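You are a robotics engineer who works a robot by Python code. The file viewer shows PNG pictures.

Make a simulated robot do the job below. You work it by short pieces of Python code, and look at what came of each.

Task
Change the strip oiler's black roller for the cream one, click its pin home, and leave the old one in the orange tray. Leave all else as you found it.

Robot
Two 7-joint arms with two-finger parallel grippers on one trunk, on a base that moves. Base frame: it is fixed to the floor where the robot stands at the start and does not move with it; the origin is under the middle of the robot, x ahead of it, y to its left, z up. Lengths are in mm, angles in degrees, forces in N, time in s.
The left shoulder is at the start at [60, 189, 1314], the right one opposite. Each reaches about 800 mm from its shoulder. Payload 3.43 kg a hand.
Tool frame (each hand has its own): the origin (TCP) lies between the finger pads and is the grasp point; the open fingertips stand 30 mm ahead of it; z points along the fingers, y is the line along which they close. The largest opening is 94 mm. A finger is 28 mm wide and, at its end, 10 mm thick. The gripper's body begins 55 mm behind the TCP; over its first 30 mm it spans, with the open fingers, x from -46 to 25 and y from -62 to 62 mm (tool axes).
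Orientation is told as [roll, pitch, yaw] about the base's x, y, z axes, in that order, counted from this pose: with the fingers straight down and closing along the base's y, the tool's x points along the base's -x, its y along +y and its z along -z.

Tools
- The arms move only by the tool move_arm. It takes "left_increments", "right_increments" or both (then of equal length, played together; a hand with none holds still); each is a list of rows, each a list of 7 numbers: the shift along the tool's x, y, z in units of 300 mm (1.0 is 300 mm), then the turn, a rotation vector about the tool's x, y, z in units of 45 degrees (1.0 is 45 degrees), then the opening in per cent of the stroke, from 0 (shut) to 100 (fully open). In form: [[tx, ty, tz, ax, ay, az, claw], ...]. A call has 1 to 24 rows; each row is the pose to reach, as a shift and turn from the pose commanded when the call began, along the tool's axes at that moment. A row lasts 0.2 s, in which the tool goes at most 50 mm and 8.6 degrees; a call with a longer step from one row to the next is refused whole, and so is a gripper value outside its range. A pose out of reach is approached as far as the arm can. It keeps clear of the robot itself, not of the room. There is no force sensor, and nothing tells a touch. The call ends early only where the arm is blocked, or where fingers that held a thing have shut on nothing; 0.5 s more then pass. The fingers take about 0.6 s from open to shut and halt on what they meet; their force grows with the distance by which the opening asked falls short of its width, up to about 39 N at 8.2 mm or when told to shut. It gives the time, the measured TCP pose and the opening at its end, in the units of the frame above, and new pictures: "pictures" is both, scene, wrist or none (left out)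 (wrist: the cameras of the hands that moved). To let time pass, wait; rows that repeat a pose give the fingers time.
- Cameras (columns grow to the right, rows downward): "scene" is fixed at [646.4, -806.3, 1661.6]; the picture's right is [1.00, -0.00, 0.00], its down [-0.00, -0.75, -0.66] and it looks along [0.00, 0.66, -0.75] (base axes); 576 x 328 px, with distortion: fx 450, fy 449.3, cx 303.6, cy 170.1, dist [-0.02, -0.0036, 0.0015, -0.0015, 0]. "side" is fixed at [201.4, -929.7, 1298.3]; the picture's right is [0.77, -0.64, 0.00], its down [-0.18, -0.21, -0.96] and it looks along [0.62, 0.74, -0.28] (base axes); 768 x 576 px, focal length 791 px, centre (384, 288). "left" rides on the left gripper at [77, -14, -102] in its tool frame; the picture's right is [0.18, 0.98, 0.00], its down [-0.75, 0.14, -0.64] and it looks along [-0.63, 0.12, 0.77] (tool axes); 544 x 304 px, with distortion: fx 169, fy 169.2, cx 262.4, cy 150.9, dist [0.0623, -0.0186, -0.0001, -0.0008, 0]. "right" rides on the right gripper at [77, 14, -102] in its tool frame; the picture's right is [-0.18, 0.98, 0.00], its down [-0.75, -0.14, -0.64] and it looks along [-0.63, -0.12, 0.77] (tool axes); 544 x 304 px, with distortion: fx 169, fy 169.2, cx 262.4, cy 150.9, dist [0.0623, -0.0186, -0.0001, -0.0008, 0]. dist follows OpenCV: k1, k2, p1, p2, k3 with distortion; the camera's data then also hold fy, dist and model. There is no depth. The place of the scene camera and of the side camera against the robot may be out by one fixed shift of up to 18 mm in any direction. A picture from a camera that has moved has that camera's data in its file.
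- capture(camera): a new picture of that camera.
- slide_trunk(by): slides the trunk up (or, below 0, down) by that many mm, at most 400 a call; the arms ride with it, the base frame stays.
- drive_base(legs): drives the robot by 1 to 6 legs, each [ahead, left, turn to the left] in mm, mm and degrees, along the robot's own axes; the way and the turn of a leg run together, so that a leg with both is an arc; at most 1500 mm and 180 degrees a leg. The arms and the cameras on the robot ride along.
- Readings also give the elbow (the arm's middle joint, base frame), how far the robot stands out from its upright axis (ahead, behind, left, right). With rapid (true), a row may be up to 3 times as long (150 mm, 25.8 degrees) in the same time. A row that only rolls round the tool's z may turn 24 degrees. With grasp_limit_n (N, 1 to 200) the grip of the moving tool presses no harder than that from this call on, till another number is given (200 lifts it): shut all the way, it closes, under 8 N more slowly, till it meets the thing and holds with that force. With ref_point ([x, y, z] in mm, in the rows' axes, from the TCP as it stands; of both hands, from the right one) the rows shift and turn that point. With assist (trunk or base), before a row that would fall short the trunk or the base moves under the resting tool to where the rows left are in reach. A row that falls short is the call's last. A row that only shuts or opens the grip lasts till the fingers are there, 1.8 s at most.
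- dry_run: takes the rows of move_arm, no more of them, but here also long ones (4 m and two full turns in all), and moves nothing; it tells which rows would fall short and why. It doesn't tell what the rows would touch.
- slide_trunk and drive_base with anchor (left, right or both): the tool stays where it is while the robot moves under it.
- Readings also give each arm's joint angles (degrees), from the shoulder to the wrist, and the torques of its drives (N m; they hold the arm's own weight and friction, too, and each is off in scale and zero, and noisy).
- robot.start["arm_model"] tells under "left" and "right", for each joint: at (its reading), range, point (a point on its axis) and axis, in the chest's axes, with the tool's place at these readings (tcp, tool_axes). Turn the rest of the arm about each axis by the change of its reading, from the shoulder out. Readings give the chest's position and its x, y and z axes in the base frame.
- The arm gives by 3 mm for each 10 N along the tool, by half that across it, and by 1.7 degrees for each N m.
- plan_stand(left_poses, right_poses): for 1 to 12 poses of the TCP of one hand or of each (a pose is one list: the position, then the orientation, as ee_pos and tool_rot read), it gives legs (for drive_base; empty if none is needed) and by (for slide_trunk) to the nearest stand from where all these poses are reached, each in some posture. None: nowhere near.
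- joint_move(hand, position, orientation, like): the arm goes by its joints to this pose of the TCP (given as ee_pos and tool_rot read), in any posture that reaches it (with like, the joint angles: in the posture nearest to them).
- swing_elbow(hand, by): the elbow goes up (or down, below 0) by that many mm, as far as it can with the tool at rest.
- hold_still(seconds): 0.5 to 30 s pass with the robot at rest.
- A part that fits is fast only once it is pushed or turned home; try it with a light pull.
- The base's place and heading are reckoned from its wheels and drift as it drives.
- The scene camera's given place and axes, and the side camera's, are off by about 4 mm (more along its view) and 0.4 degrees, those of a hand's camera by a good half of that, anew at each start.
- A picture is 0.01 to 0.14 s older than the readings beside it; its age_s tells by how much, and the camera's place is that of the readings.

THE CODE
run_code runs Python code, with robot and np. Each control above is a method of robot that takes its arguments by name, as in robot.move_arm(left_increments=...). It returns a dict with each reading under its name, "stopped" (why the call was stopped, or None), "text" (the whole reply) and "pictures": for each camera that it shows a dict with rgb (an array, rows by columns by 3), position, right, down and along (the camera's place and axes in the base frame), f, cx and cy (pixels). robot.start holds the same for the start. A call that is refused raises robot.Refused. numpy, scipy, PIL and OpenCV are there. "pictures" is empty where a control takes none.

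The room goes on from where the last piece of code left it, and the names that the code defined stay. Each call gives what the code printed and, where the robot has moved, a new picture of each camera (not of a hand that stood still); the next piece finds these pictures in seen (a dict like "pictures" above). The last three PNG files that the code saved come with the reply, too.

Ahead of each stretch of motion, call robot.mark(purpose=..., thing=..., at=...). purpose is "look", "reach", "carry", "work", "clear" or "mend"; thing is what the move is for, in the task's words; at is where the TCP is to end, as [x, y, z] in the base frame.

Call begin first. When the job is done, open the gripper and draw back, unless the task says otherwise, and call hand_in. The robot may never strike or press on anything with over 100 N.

Request:
begin()

```text
The code runs in /workdir/runs/start0.
time: 0.0
left_ee_pos: [393.6, 127.5, 1146.0]
left_tool_rot: [0.0, 0.1, 0.0]
left_gripper_width: 93.9
left_joint angles: [-10.4, 17.0, 21.0, 111.7, 0.0, 30.3, 10.4]
left_joint torques: [0.57, -9.73, -6.39, -4.53, 0.03, -0.23, 0.02]
left_elbow: [230.5, 157.2, 1569.2]
right_ee_pos: [334.9, -243.1, 1127.9]
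right_tool_rot: [-0.1, 0.0, -0.1]
right_gripper_width: 93.9
right_joint angles: [11.2, 13.2, 22.1, 125.4, 0.0, 19.3, -11.2]
right_joint torques: [0.14, -8.63, -6.38, -3.22, -0.02, 0.08, -0.04]
right_elbow: [210.2, -220.2, 1577.8]
trunk travel left (down, up): [-886.0, 104.0]
robot x, y, heading: [-0.9, -2.0, -0.1]
stands out: [442.0, 230.0, 265.0, 305.0]
chest position: [2.2, -0.7, 1314.1]
chest axes: [[1.0, 0.0, -0.0013], [0.0, 1.0, 0.0003], [0.0013, -0.0003, 1.0]]
at 0 s; pictures: scene, right, left, side
```

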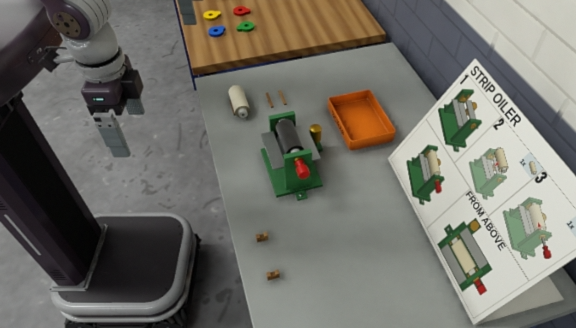

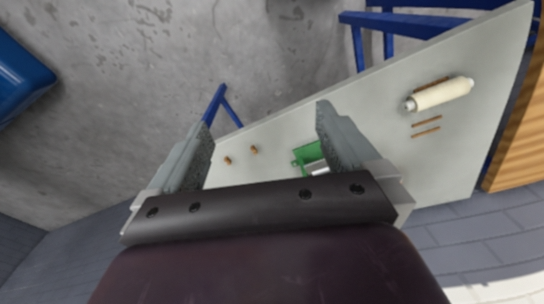

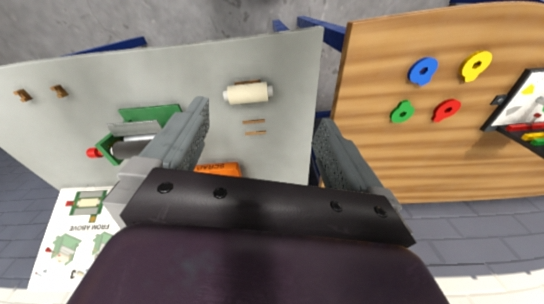

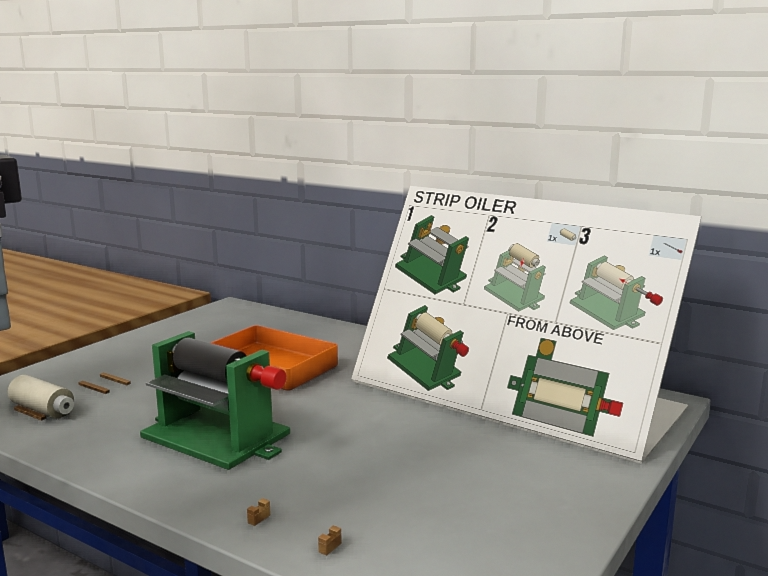

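```python
import cv2
from PIL import Image
print(robot.start.keys())
P=robot.start['pictures']
for k,v in P.items():
    print(k,{a:(b if a!='rgb' else b.shape) for a,b in v.items()})
print(robot.start['arm_model'])
def crop(pic,x0,y0,x1,y1,s,name):
    im=Image.fromarray(pic['rgb'][y0:y1,x0:x1]).resize(((x1-x0)*s,(y1-y0)*s),Image.BICUBIC); im.save(name)
crop(P['side'],120,300,360,490,5,'a.png')
crop(P['side'],350,180,710,470,4,'b.png')
crop(P['scene'],215,70,410,215,6,'c.png')
```

```text
dict_keys(['stopped', 'text', 'time', 'left_ee_pos', 'left_tool_rot', 'left_gripper_width', 'left_joint angles', 'left_joint torques', 'left_elbow', 'right_ee_pos', 'right_tool_rot', 'right_gripper_width', 'right_joint angles', 'right_joint torques', 'right_elbow', 'trunk travel left (down, up)', 'robot x, y, heading', 'stands out', 'chest position', 'chest axes', 'pictures', 'arm_model'])
scene {'position': array([ 646.4, -806.3, 1661.6]), 'right': array([ 1.    , -0.0028,  0.    ]), 'down': array([-0.0021, -0.7546, -0.6562]), 'along': array([ 0.0018,  0.6562, -0.7546]), 'f': 450.0, 'cx': 303.6, 'cy': 170.1, 'fy': 449.3, 'dist': array([-0.02  , -0.0036,  0.0015, -0.0015,  0.    ]), 'model': 'radial', 'age_s': 0.074, 'rgb': (328, 576, 3)}
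right {'position': array([ 257.6, -227.6, 1229.5]), 'right': array([0.1839, 0.9829, 0.0014]), 'down': array([ 0.755 , -0.1422,  0.6402]), 'along': array([ 0.6295, -0.1167, -0.7683]), 'f': 169.0, 'cx': 262.4, 'cy': 150.9, 'fy': 169.2, 'dist': array([ 0.0623, -0.0186, -0.0001, -0.0008,  0.    ]), 'model': 'radial', 'age_s': 0.09, 'rgb': (304, 544, 3)}
left {'position': array([ 317.5,  113. , 1248.8]), 'right': array([-1.829e-01,  9.831e-01,  2.000e-04]), 'down': array([0.7551, 0.1403, 0.6405]), 'along': array([ 0.6296,  0.1173, -0.768 ]), 'f': 169.0, 'cx': 262.4, 'cy': 150.9, 'fy': 169.2, 'dist': array([ 0.0623, -0.0186, -0.0001, -0.0008,  0.    ]), 'model': 'radial', 'age_s': 0.08, 'rgb': (304, 544, 3)}
side {'position': array([ 201.4, -929.7, 1298.3]), 'right': array([ 0.7673, -0.6413,  0.    ]), 'down': array([-0.1775, -0.2123, -0.9609]), 'along': array([ 0.6163,  0.7373, -0.2767]), 'f': 791.3, 'cx': 384.0, 'cy': 288.0, 'age_s': 0.067, 'rgb': (576, 768, 3)}
{'left': {'at': [-10.41, 16.99, 20.96, 111.75, -0.01, 30.27, 10.4], 'range': [[-129.0, 129.0], [-18.0, 155.0], [-26.0, 95.0], [2.0, 147.0], [-164.0, 164.0], [-115.0, 55.0], [-172.0, 172.0]], 'point': [[58.4, 189.2, -99.6], [58.3, 189.3, 0.4], [103.7, 180.9, 152.3], [226.5, 158.4, 256.3], [299.0, 145.1, 199.2], [390.4, 128.3, 40.5], [390.6, 128.2, -29.5]], 'axis': [[-0.0013, 0.0003, 1.0], [0.1807, 0.9835, -0.0001], [0.1807, 0.9835, -0.0001], [0.1807, 0.9835, -0.0001], [-0.4973, 0.0914, 0.8627], [0.1807, 0.9835, 0.0], [-0.0017, 0.0004, 1.0]], 'slides': [False, False, False, False, False, False, False], 'tcp': [390.8, 128.2, -164.5], 'tool_axes': [[-1.0, 0.0001, -0.0017], [0.0001, 1.0, -0.0004], [0.0017, -0.0004, -1.0]]}, 'right': {'at': [11.16, 13.2, 22.11, 125.37, 0.01, 19.3, -11.18], 'range': [[-129.0, 129.0], [-18.0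, 155.0], [-26.0, 95.0], [2.0, 147.0], [-164.0, 164.0], [-115.0, 55.0], [-172.0, 172.0]], 'point': [[58.4, -188.4, -99.5], [58.3, -188.4, 0.5], [93.7, -195.3, 155.2], [211.3, -218.6, 264.8], [271.6, -230.5, 194.7], [331.5, -242.3, 21.2], [331.6, -242.3, -48.8]], 'axis': [[0.0013, -0.0003, -1.0], [0.1936, 0.9811, -0.0001], [0.1936, 0.9811, -0.0001], [0.1936, 0.9811, -0.0001], [0.3257, -0.0644, -0.9433], [0.1938, 0.9811, 0.0], [0.0016, -0.0004, -1.0]], 'slides': [False, False, False, False, False, False, False], 'tcp': [331.8, -242.4, -183.8], 'tool_axes': [[-1.0, -0.0001, -0.0016], [-0.0001, 1.0, -0.0004], [0.0016, -0.0004, -1.0]]}}
at 0 s; pictures: a.png, b.png, c.png
```

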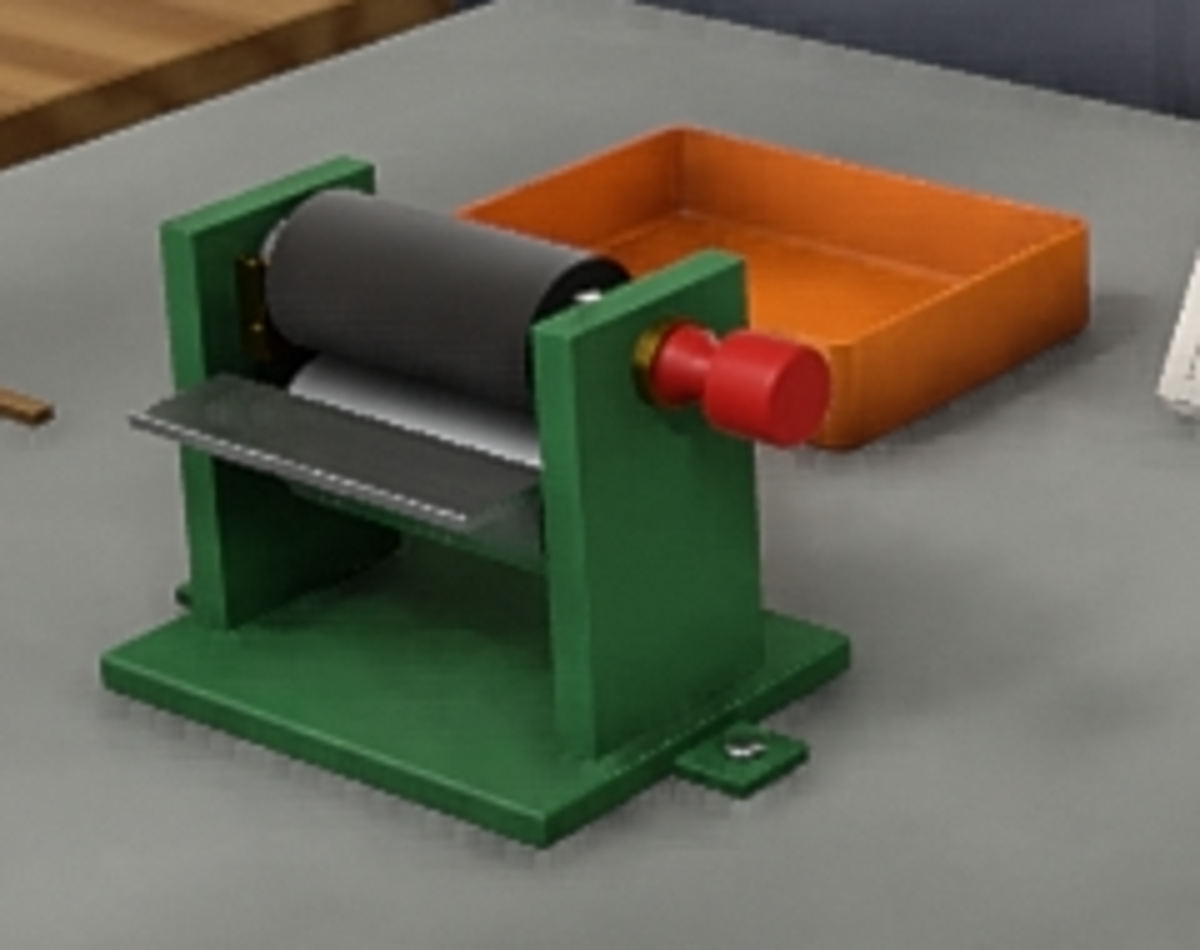

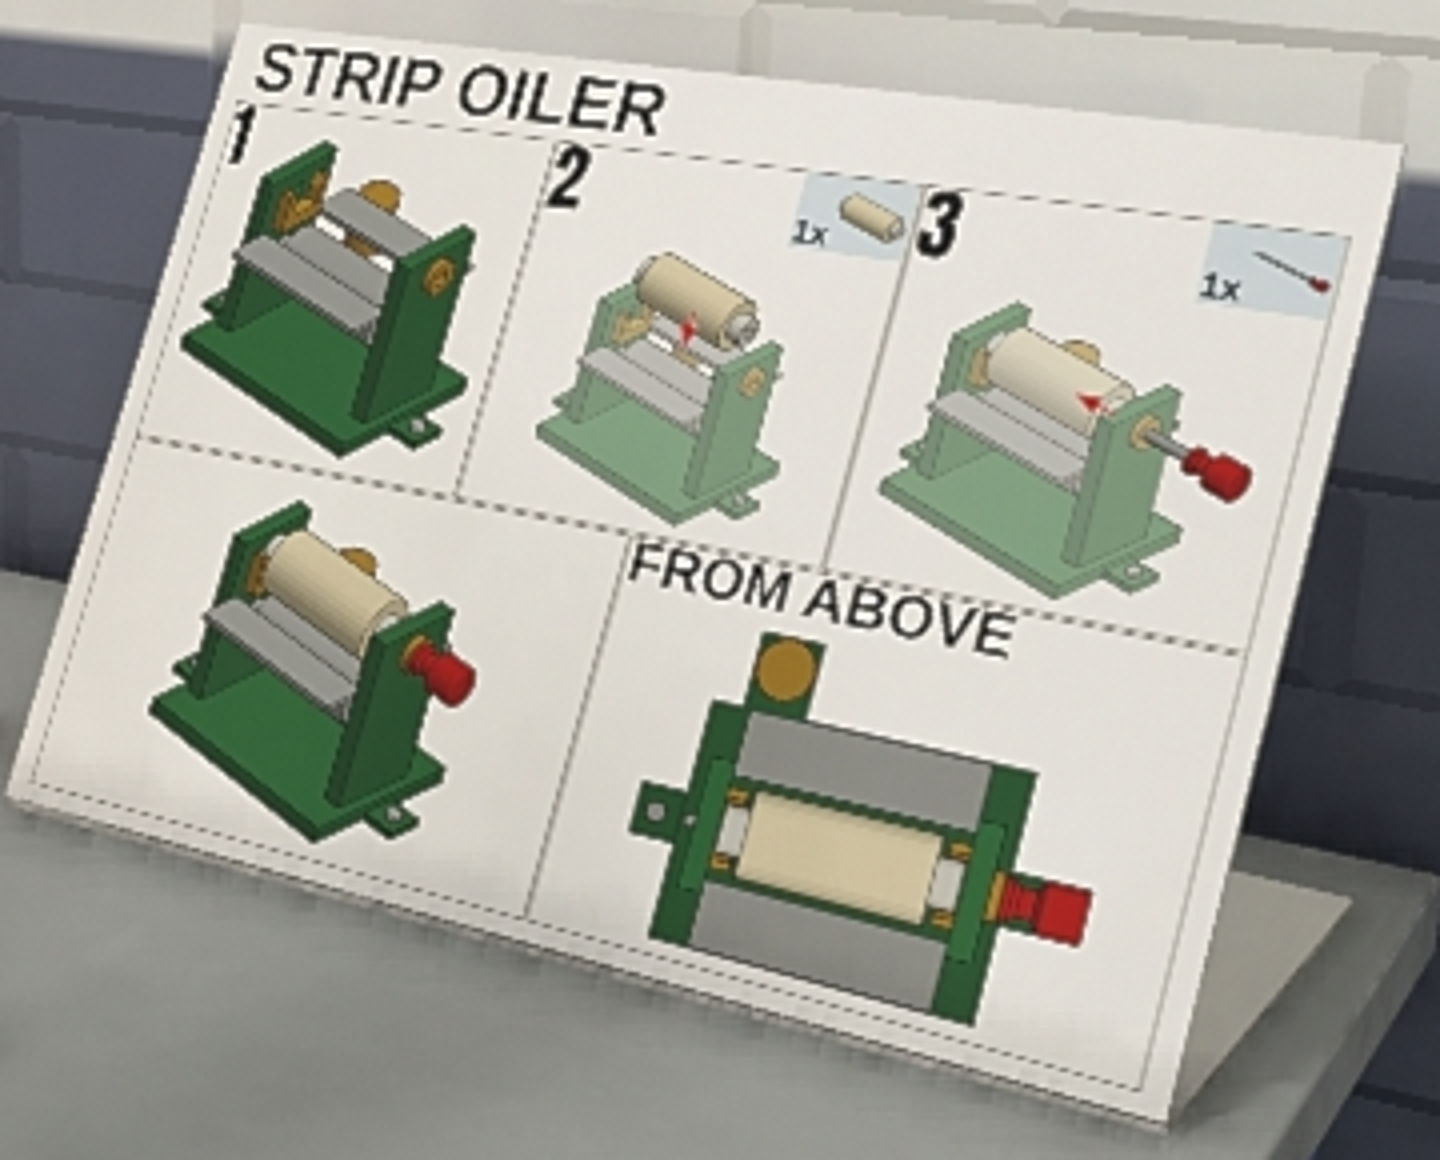

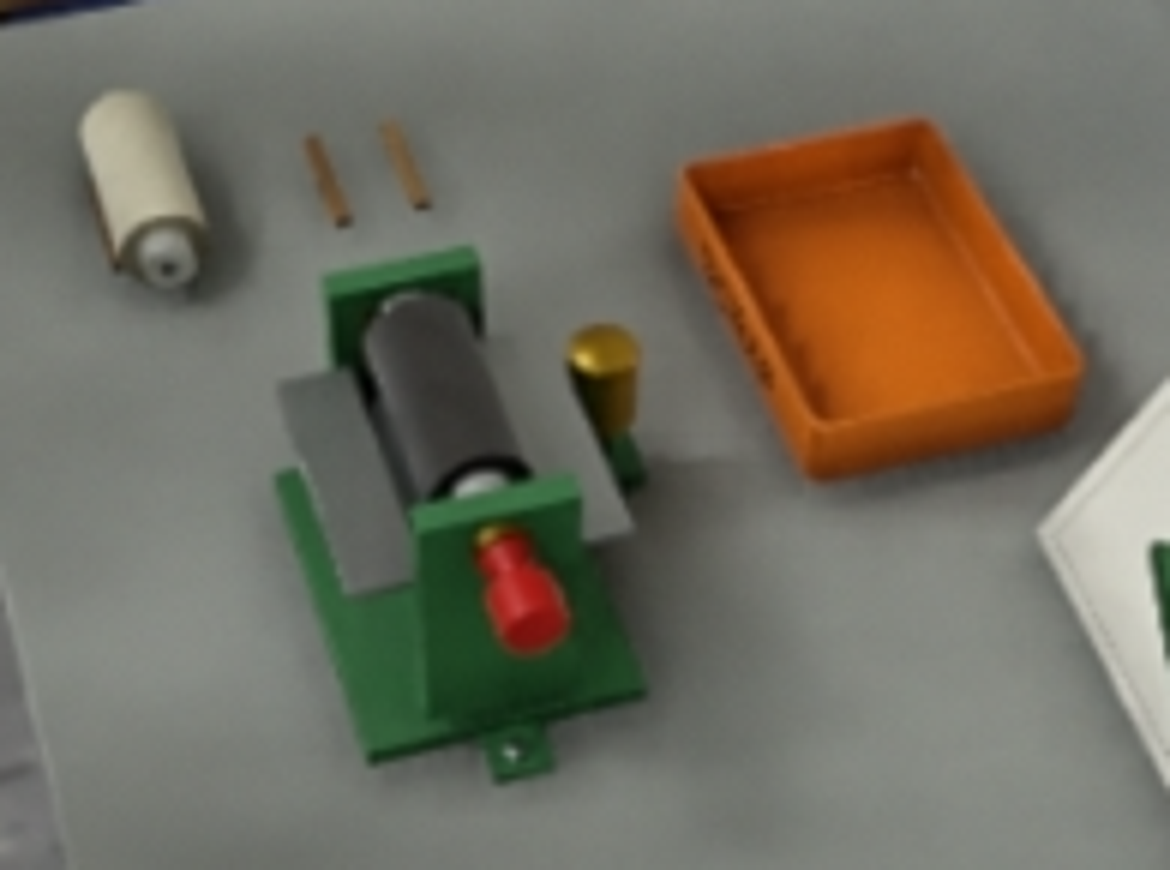

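```python
from scipy.spatial.transform import Rotation as Rot
from scipy.optimize import least_squares
from PIL import ImageDraw
def Kd(p):
    K=np.array([[p['f'],0,p['cx']],[0,p.get('fy',p['f']),p['cy']],[0,0,1.]])
    return K,np.array(p.get('dist',np.zeros(5)),float)
def Rc(p):
    M=np.array([p['right'],p['down'],p['along']],float)
    u,s,vt=np.linalg.svd(M); return u@vt
def ray(p,uv):
    K,d=Kd(p)
    x=cv2.undistortPointsIter(np.array([[uv]],float),K,d,None,None,(cv2.TERM_CRITERIA_COUNT|cv2.TERM_CRITERIA_EPS,100,1e-9))[0,0]
    v=Rc(p).T@np.array([x[0],x[1],1.]); return np.array(p['position'],float),v/np.linalg.norm(v)
def proj(p,X):
    K,d=Kd(p); X=np.atleast_2d(np.array(X,float))
    Xc=(X-p['position'])@Rc(p).T
    return cv2.projectPoints(Xc,np.zeros(3),np.zeros(3),K,d)[0][:,0]
def tri(*obs):
    A=np.zeros((3,3));b=np.zeros(3);rs=[]
    for p,uv in obs:
        o,v=ray(p,uv);M=np.eye(3)-np.outer(v,v);A+=M;b+=M@o;rs.append((o,M))
    X=np.linalg.solve(A,b)
    return X.round(1),[round(float(np.linalg.norm(M@(X-o))),1) for o,M in rs]
def onz(p,uv,z):
    o,v=ray(p,uv);return o+v*(z-o[2])/v[2]
def avg(cam,n=6):
    ps=[robot.capture(camera=cam)['pictures'][cam] for i in range(n)]
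    p=dict(ps[-1]);p['rgb']=np.mean([q['rgb'].astype(float) for q in ps],0).round().astype(np.uint8);return p
def view(pic,x0,y0,x1,y1,s,name,pts=None,gamma=1.0,grid=10,lines=None):
    a=pic['rgb'][y0:y1,x0:x1]
    a=(255*(a/255.)**gamma).astype(np.uint8)
    im=Image.fromarray(a).resize(((x1-x0)*s,(y1-y0)*s),Image.BICUBIC)
    d=ImageDraw.Draw(im)
    T=lambda u,v:((u-x0+.5)*s,(v-y0+.5)*s)
    if grid:
        for u in range((x0//grid+1)*grid,x1,grid):
            x,_=T(u,0);d.line([(x,0),(x,8)],fill=(255,255,0));d.text((x-8,10),str(u),fill=(255,255,0))
        for v in range((y0//grid+1)*grid,y1,grid):
            _,y=T(0,v);d.line([(0,y),(8,y)],fill=(255,255,0));d.text((10,y-5),str(v),fill=(255,255,0))
    if pts is not None:
        for u,v in proj(pic,pts):
            x,y=T(u,v);d.ellipse([x-1.5,y-1.5,x+1.5,y+1.5],fill=(0,255,255))
    if lines is not None:
        for L in lines:
            q=[T(u,v) for u,v in proj(pic,L)];d.line(q,fill=(0,255,255),width=1)
    im.save(name)
r=robot.capture(camera='side');print(r['text'])
S0={c:avg(c) for c in ['scene','side','left','right']}
print(robot.capture(camera='side')['text'])
view(S0['left'],70,65,290,190,6,'a.png',gamma=.8)
view(S0['right'],270,60,490,190,6,'b.png',gamma=.8)
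view(S0['side'],0,350,150,440,8,'c.png',gamma=.8)
```

```text
taken
taken
at 0 s; pictures: a.png, b.png, c.png
```

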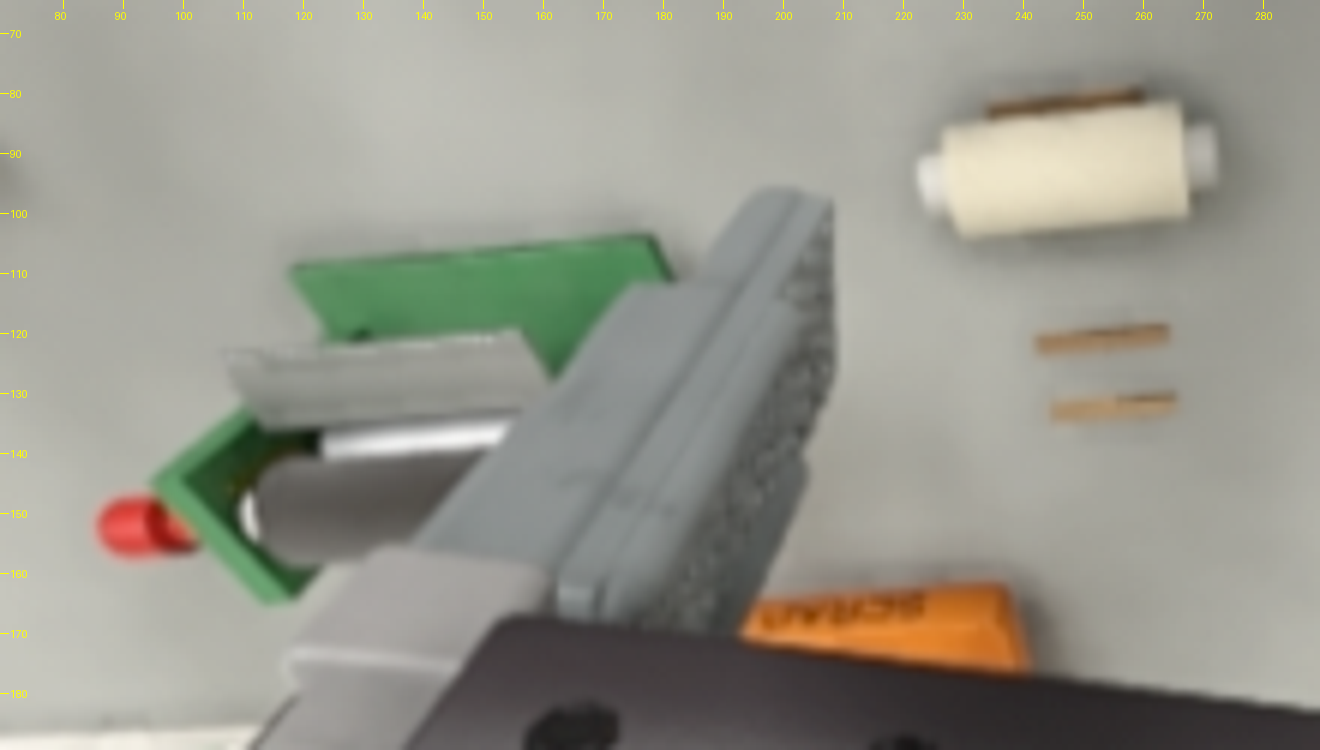

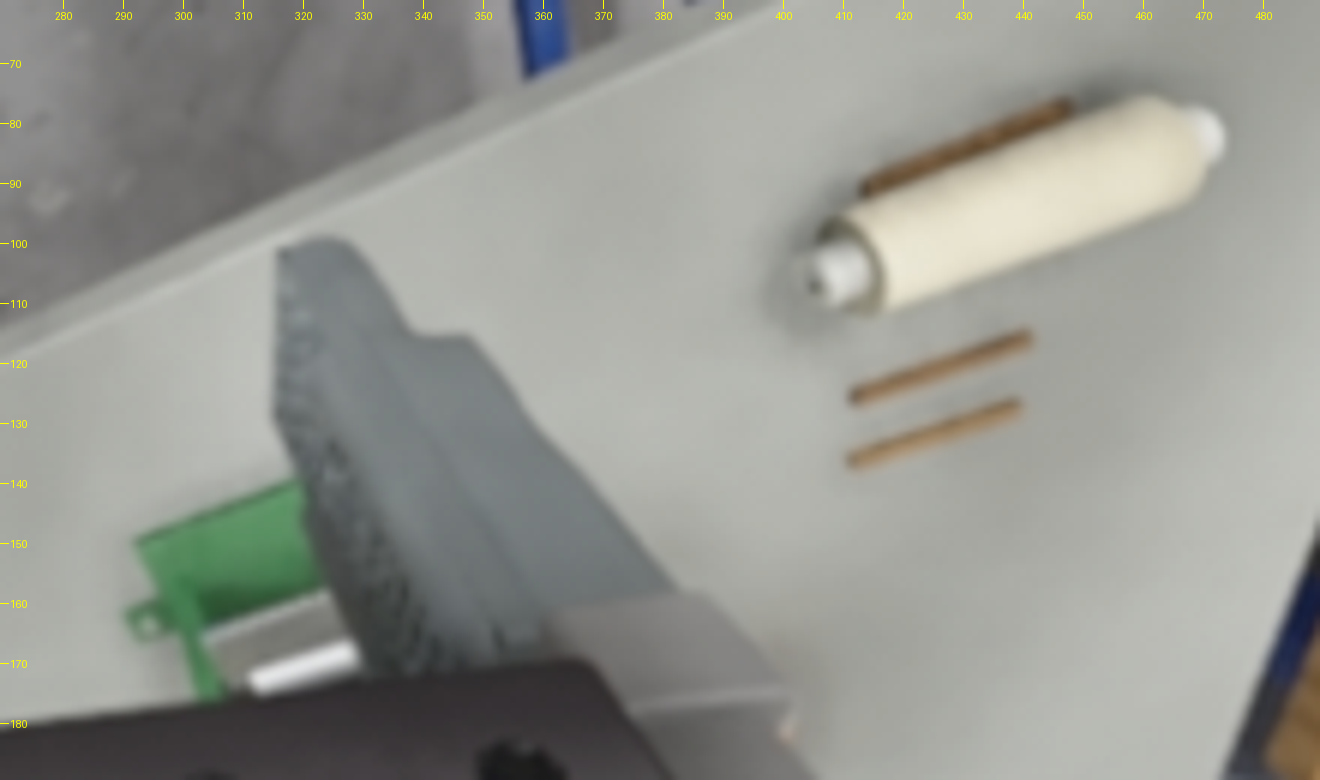

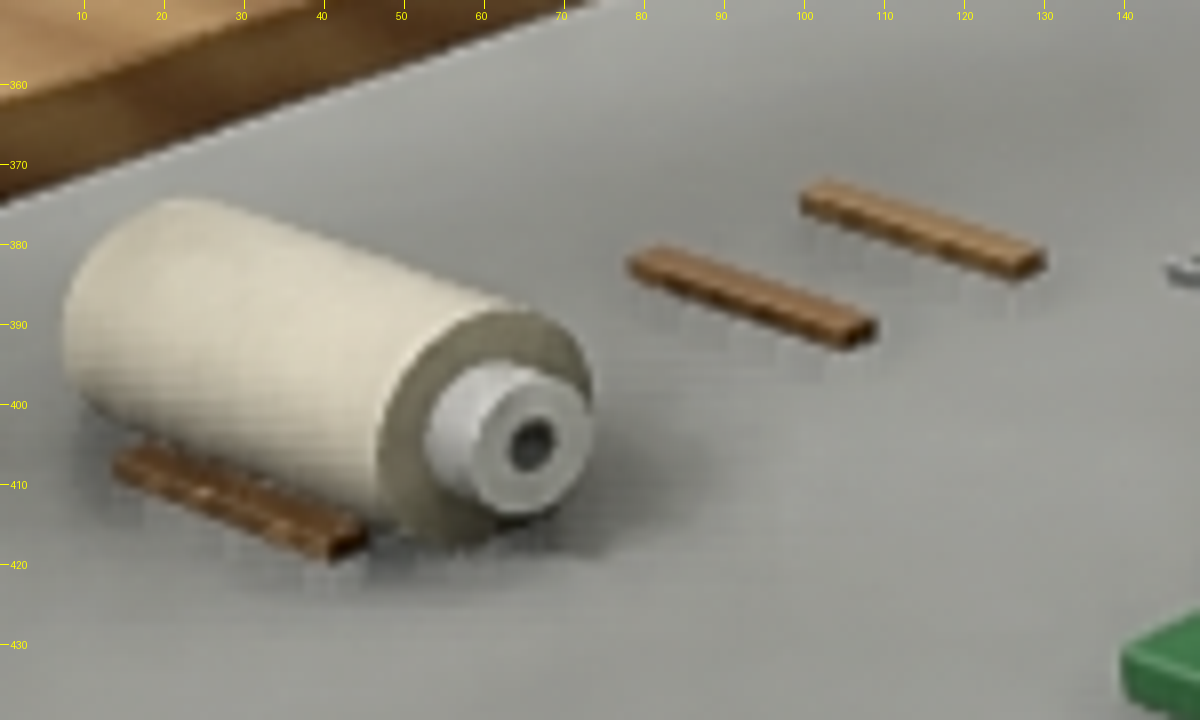

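```python
view(S0['side'],130,320,300,480,7,'a.png',gamma=.7)
view(S0['scene'],220,75,340,210,9,'b.png',gamma=.7)
view(S0['side'],230,485,360,565,8,'c.png',gamma=.7)
```

```text
at 0 s; pictures: a.png, b.png, c.png
```

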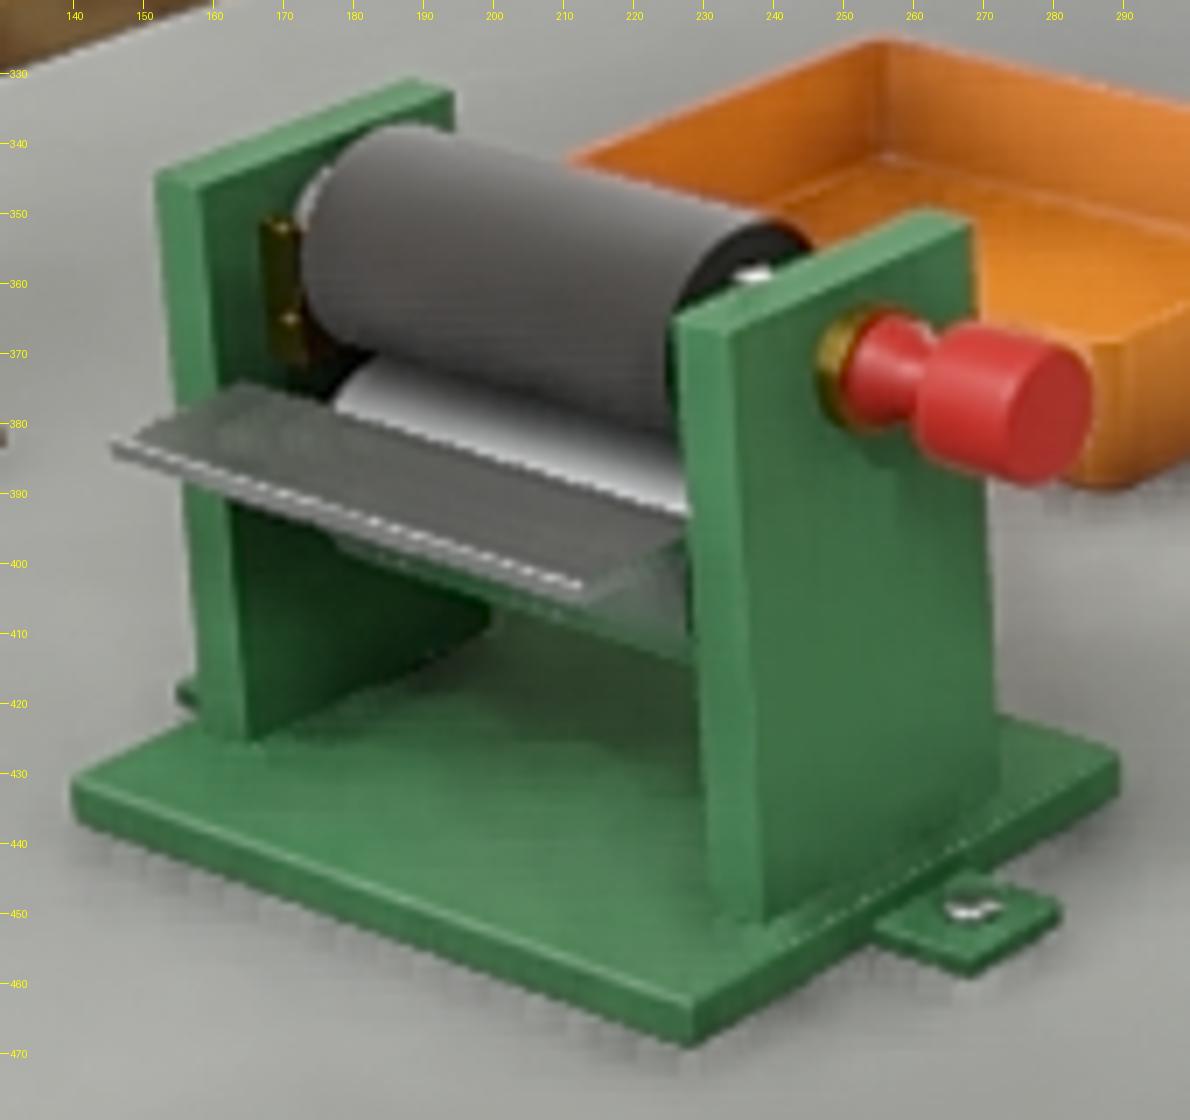

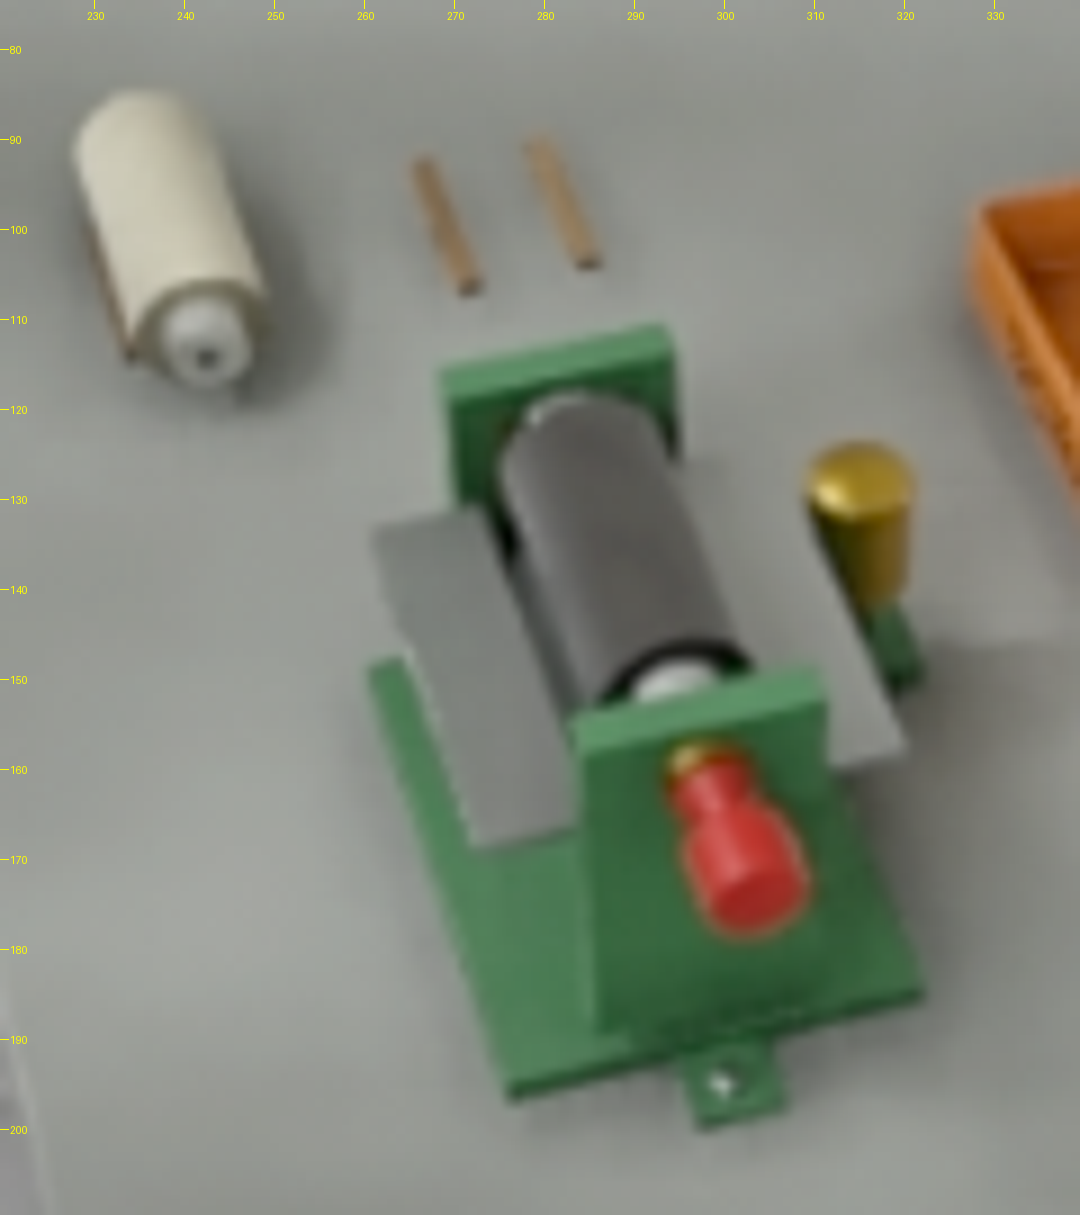

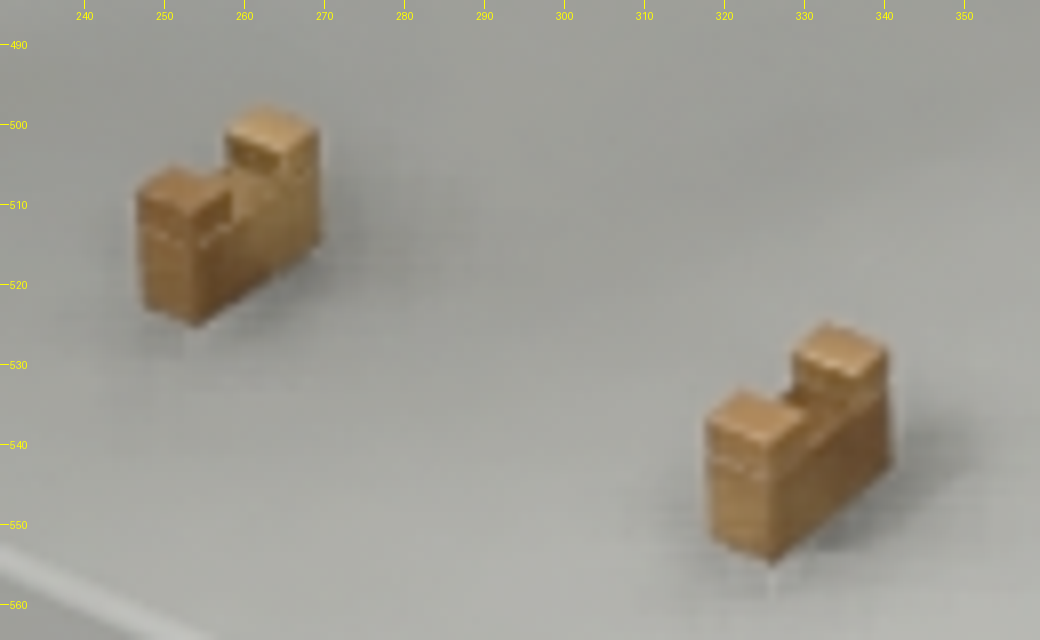

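```python
view(S0['scene'],245,220,295,290,12,'d.png',gamma=.7)
view(S0['left'],0,70,90,115,12,'e.png',gamma=.7)
view(S0['right'],210,135,310,180,12,'f.png',gamma=.7)
```

```text
at 0 s; pictures: d.png, e.png, f.png
```

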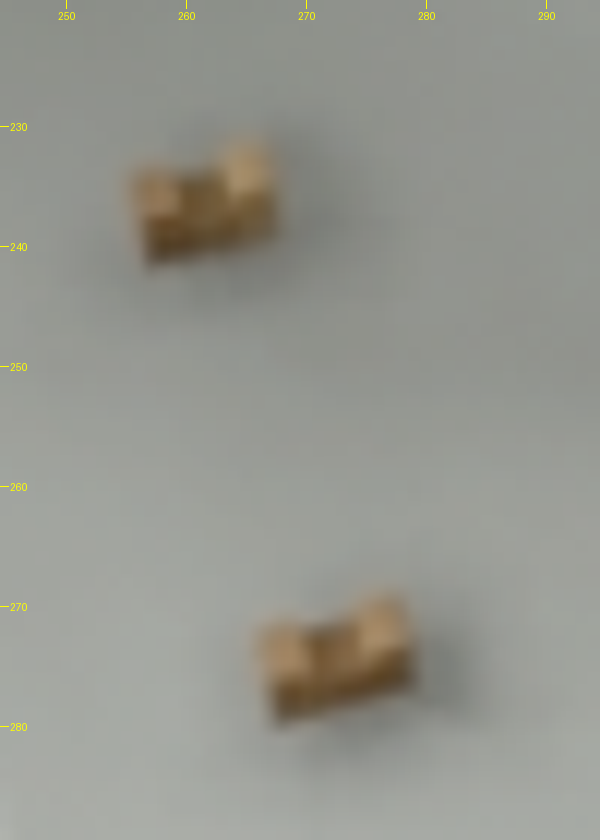

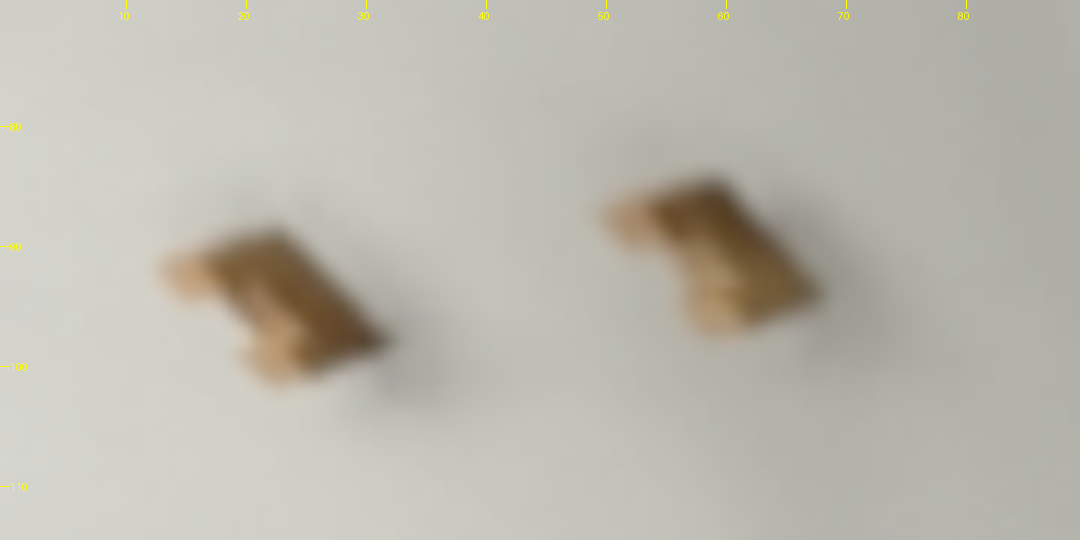

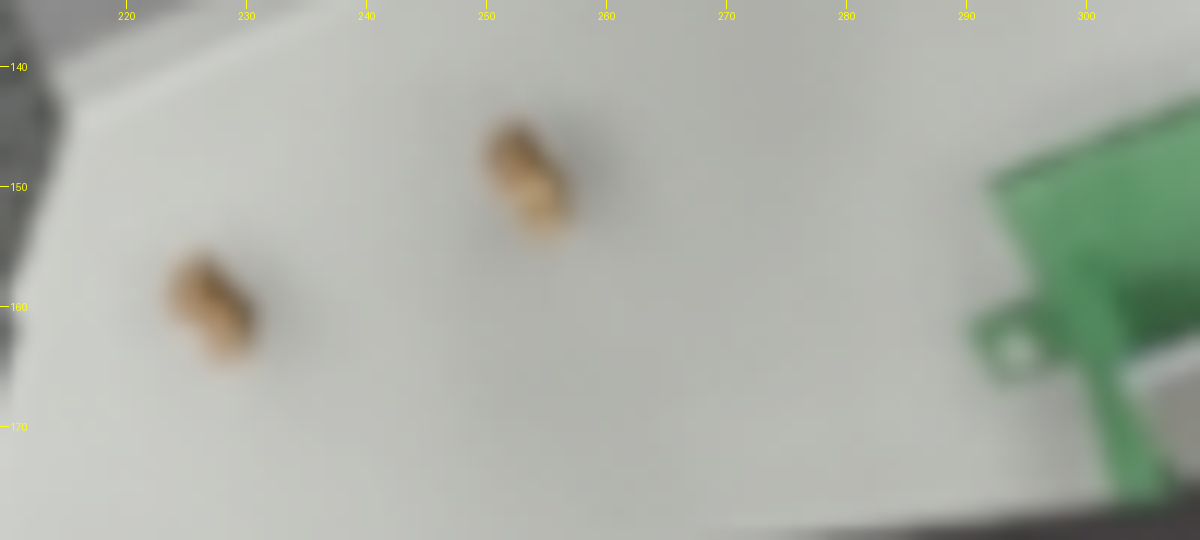

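```python
def cp(x0,y0,s): return lambda X,Y:(x0+X/s-.5,y0+Y/s-.5)
sd=cp(130,320,7);sc=cp(220,75,9);sd2=cp(0,350,8);lf=cp(70,65,6);rt=cp(270,60,6);sd3=cp(230,485,8);sc3=cp(245,220,12);lf3=cp(0,70,12)
OBS={
'A':{'side':sd(72,785),'scene':sc(367,668),'left':lf(650,237)},
'B':{'side':sd(692,1008),'scene':sc(508,1085),'left':lf(288,268),'right':rt(135,542)},
'C':{'side':sd(1120,757),'scene':sc(925,985)},
'nof':{'side':sd(735,335),'scene':sc(582,755),'left':lf(152,482)},
'nif':{'side':sd(677,318),'scene':sc(573,717)},
'nob':{'side':sd(972,222),'scene':sc(827,698),'left':lf(270,603)},
'nib':{'side':sd(922,207),'scene':sc(815,663)},
'fof':{'side':sd(155,175),'scene':sc(439,372)},
'fif':{'side':sd(203,187),'scene':sc(447,402)},
'fob':{'side':sd(410,79),'scene':sc(665,323)},
'fib':{'side':sd(455,92),'scene':sc(674,352)},
'knob':{'side':sd(1050,415),'scene':sc(755,892)},
'screw':{'side':sd(975,908),'scene':sc(728,1080),'right':rt(147,623)},
'pl1':{'side':sd(110,440),'scene':sc(370,530),'left':lf(520,330)},
'pl2':{'side':sd(583,583),'scene':sc(474,848),'left':lf(222,350)},
'hole':{'side':sd2(532,445),'scene':sc(206,357),'right':rt(815,285)},
'b1n':{'side':sd2(860,322),'scene':sc(470,285),'left':lf(1036,346),'right':rt(852,398)},
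'b1f':{'side':sd2(645,252),'scene':sc(422,160),'left':lf(1170,334),'right':rt(1032,336)},
'b2n':{'side':sd2(1030,256),'scene':sc(590,258),'left':lf(1050,413),'right':rt(850,462)},
'b2f':{'side':sd2(815,185),'scene':sc(537,138),'left':lf(1177,403),'right':rt(1022,404)},
'r1f':{'side':sd3(185,188),'scene':sc3(155,192),'left':lf3(630,222)},
'r1b':{'side':sd3(272,128),'scene':sc3(247,167),'left':lf3(715,313)},
'r2f':{'side':sd3(755,415),'scene':sc3(285,650),'left':lf3(185,275)},
'r2b':{'side':sd3(840,350),'scene':sc3(383,622),'left':lf3(272,362)},
}
def adj(p,d):
    q=dict(p);R=Rc(p)@Rot.from_rotvec(np.radians(d[3:6])).as_matrix().T
    q['position']=np.array(p['position'])+d[:3];q['right'],q['down'],q['along']=R;return q
names=list(OBS);cams=['scene','side','left','right']
X0=np.array([tri(*[(S0[c],uv) for c,uv in OBS[n].items()])[0] for n in names])
def unpack(x):
    sh=x[24:27]
    C={}
    for i,c in enumerate(cams):
        d=x[6*i:6*i+6].copy()
        if i<2:d[:3]+=sh
        C[c]=adj(S0[c],d)
    return C,x[27:].reshape(-1,3)
def res(x):
    C,X=unpack(x);r=[]
    for n,Xn in zip(names,X):
        for c,uv in OBS[n].items(): r+=list((proj(C[c],Xn)[0]-uv)/.5)
    for i in range(4):
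        r+=list(x[6*i:6*i+3]/(4 if i<2 else 1.7));r+=list(x[6*i+3:6*i+6]/(.35 if i<2 else .2))
    r+=list(x[24:27]/10)
    return np.array(r)
sol=least_squares(res,np.r_[np.zeros(27),X0.ravel()])
C0,X=unpack(sol.x);PT=dict(zip(names,X))
np.set_printoptions(suppress=True,precision=2,linewidth=150)
print(sol.cost,sol.x[:24].reshape(4,6),sol.x[24:27])
for n in names:print(n,PT[n],[np.round(proj(C0[c],PT[n])[0]-uv,1).tolist() for c,uv in OBS[n].items()])
```

```text
18.569674135991637 [[-1.1  -0.48 -1.5  -0.52  0.18 -0.19]
 [ 0.29 -0.2   0.63  0.08  0.16 -0.08]
 [ 1.    0.15 -0.1   0.1  -0.09  0.11]
 [-0.86 -0.03  0.25  0.03 -0.03  0.08]] [-5.1  -4.27 -5.43]
A [536.55 -55.97 851.91] [[-0.1, 0.1], [0.1, 0.0], [-0.1, 0.2]]
B [ 579.54 -199.47  852.49] [[-0.2, 0.2], [-0.0, 0.1], [-0.0, 0.4], [0.1, 0.4]]
C [ 684.03 -167.24  852.15] [[0.1, 0.1], [-0.2, -0.2]]
nof [ 602.31 -185.61  959.95] [[-0.0, -0.2], [0.4, 0.0], [-0.0, -0.5]]
nif [ 598.96 -172.95  959.66] [[0.1, 0.0], [-0.1, -0.1]]
nob [ 658.46 -167.61  960.28] [[0.1, 0.0], [0.0, -0.3], [-0.0, -0.3]]
nib [ 655.37 -156.62  960.5 ] [[0.1, 0.1], [-0.2, -0.2]]
fof [562.43 -54.87 960.05] [[0.1, 0.1], [-0.1, -0.1]]
fif [565.45 -67.42 960.75] [[-0.0, -0.0], [0.1, 0.1]]
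fob [619.35 -37.74 960.39] [[0.0, 0.0], [-0.0, -0.1]]
fib [622.15 -49.59 960.52] [[-0.1, -0.1], [0.1, 0.2]]
knob [ 641.91 -215.76  944.92] [[-0.3, -0.2], [0.3, 0.4]]
screw [ 634.6  -197.44  851.29] [[-0.1, -0.0], [0.1, 0.1], [-0.0, -0.0]]
pl1 [542.41 -74.24 922.26] [[0.2, -0.2], [-0.5, 0.2], [0.2, -0.1]]
pl2 [ 575.01 -179.64  921.43] [[-0.5, 0.6], [0.4, -0.3], [-0.4, 1.1]]
hole [486.37  56.11 864.26] [[0.0, -0.5], [0.6, -0.1], [-0.5, -1.1]]
b1n [557.6  102.95 849.46] [[0.2, 0.1], [-0.1, 0.0], [-0.2, -0.1], [0.3, 0.1]]
b1f [540.66 161.49 848.68] [[-0.0, 0.0], [-0.0, 0.1], [0.1, -0.2], [0.1, 0.3]]
b2n [592.94 113.87 849.08] [[0.1, -0.1], [-0.2, 0.3], [0.0, 0.1], [0.2, -0.1]]
b2f [575.66 171.98 848.99] [[-0.1, 0.1], [-0.1, -0.1], [0.2, -0.1], [-0.1, 0.5]]
r1f [ 545.4  -310.87  861.51] [[0.0, -0.1], [-0.1, 0.1], [0.1, 0.0]]
r1b [ 561.4  -305.45  861.23] [[-0.0, -0.0], [0.1, -0.0], [-0.0, -0.1]]
r2f [ 571.19 -397.31  861.6 ] [[0.2, -0.0], [-0.4, -0.1], [0.1, -0.0]]
r2b [ 587.26 -392.35  861.21] [[0.1, -0.1], [-0.1, -0.0], [0.1, -0.3]]
at 0 s; pictures: none, as the robot has not moved
```

```python
yaw0=16.8
O=np.mean([PT[n] for n in ['nof','nif','nob','nib','fof','fif','fob','fib']],0);O[2]=0
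def frame(O,yaw):
    a=np.radians(yaw);M=np.array([[np.cos(a),np.sin(a),0],[-np.sin(a),np.cos(a),0],[0,0,1]])
    return (lambda q:np.array(O)+np.array(q,float)@M),(lambda X:(np.array(X,float)-O)@M.T)
W0,L0=frame(O,yaw0)
for n in names:print(n,L0(PT[n]))
print('robot',L0([0,0,0]))
for uv in [(194,79),(253,327),(393,43)]:print('table',L0(onz(C0['scene'],uv,844)))
for uv in [(195,250),(190,310)]:print('base',onz(C0['scene'],uv,250),onz(C0['scene'],uv,200))
def circ(W,u,v,z,r,n=40): return W([[u+r*np.cos(t),v,z+r*np.sin(t)] for t in np.linspace(0,2*np.pi,n)])
lines=[circ(W0,0,-108.8,945,12.5),circ(W0,0,-89,945,12.5),circ(W0,0,-68,945,10),circ(W0,0,-72,945,10),circ(W0,0,-44,945,20),circ(W0,0,44,945,20)]
view(C0['side']|{'rgb':S0['side']['rgb']},150,320,350,400,7,'a.png',gamma=.7,lines=lines)
view(C0['scene'],310,80,410,160,9,'b.png',gamma=.7)
view(C0['scene'],0,150,300,328,4,'c.png',gamma=.6,grid=20)
```

```text
A [-54.78  74.6  851.91]
B [-55.11 -75.2  852.49]
C [ 54.24 -74.55 852.15]
nof [-29.31 -68.51 959.95]
nif [-28.85 -55.42 959.66]
nob [ 29.65 -67.51 960.28]
nib [ 29.87 -56.1  960.5 ]
fof [-29.69  68.17 960.05]
fif [-30.43  55.29 960.75]
fob [ 29.75  68.12 960.39]
fib [ 29.    55.97 960.52]
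knob [  -0.11 -108.83  944.92]
screw [ -1.81 -89.17 851.29]
pl1 [-54.46  55.42 922.26]
pl2 [-53.71 -54.91 921.43]
hole [-70.43 196.4  864.26]
b1n [ 11.3  220.65 849.46]
b1f [ 12.   281.59 848.68]
b2n [ 48.29 220.89 849.08]
b2f [ 48.54 281.52 848.99]
r1f [-119.99 -171.97  861.51]
r1b [-103.11 -171.42  861.23]
r2f [-120.28 -262.18  861.6 ]
r2b [-103.47 -262.08  861.21]
robot [-552.26  283.26    0.  ]
table [-170.95  407.4   844.  ]
table [-171.49 -349.29  844.  ]
table [450.84 402.4  844.  ]
base [253.65  16.42 250.  ] [239.89  45.88 200.  ]
base [ 270.79 -206.79  250.  ] [ 257.64 -185.28  200.  ]
at 0 s; pictures: a.png, b.png, c.png
```

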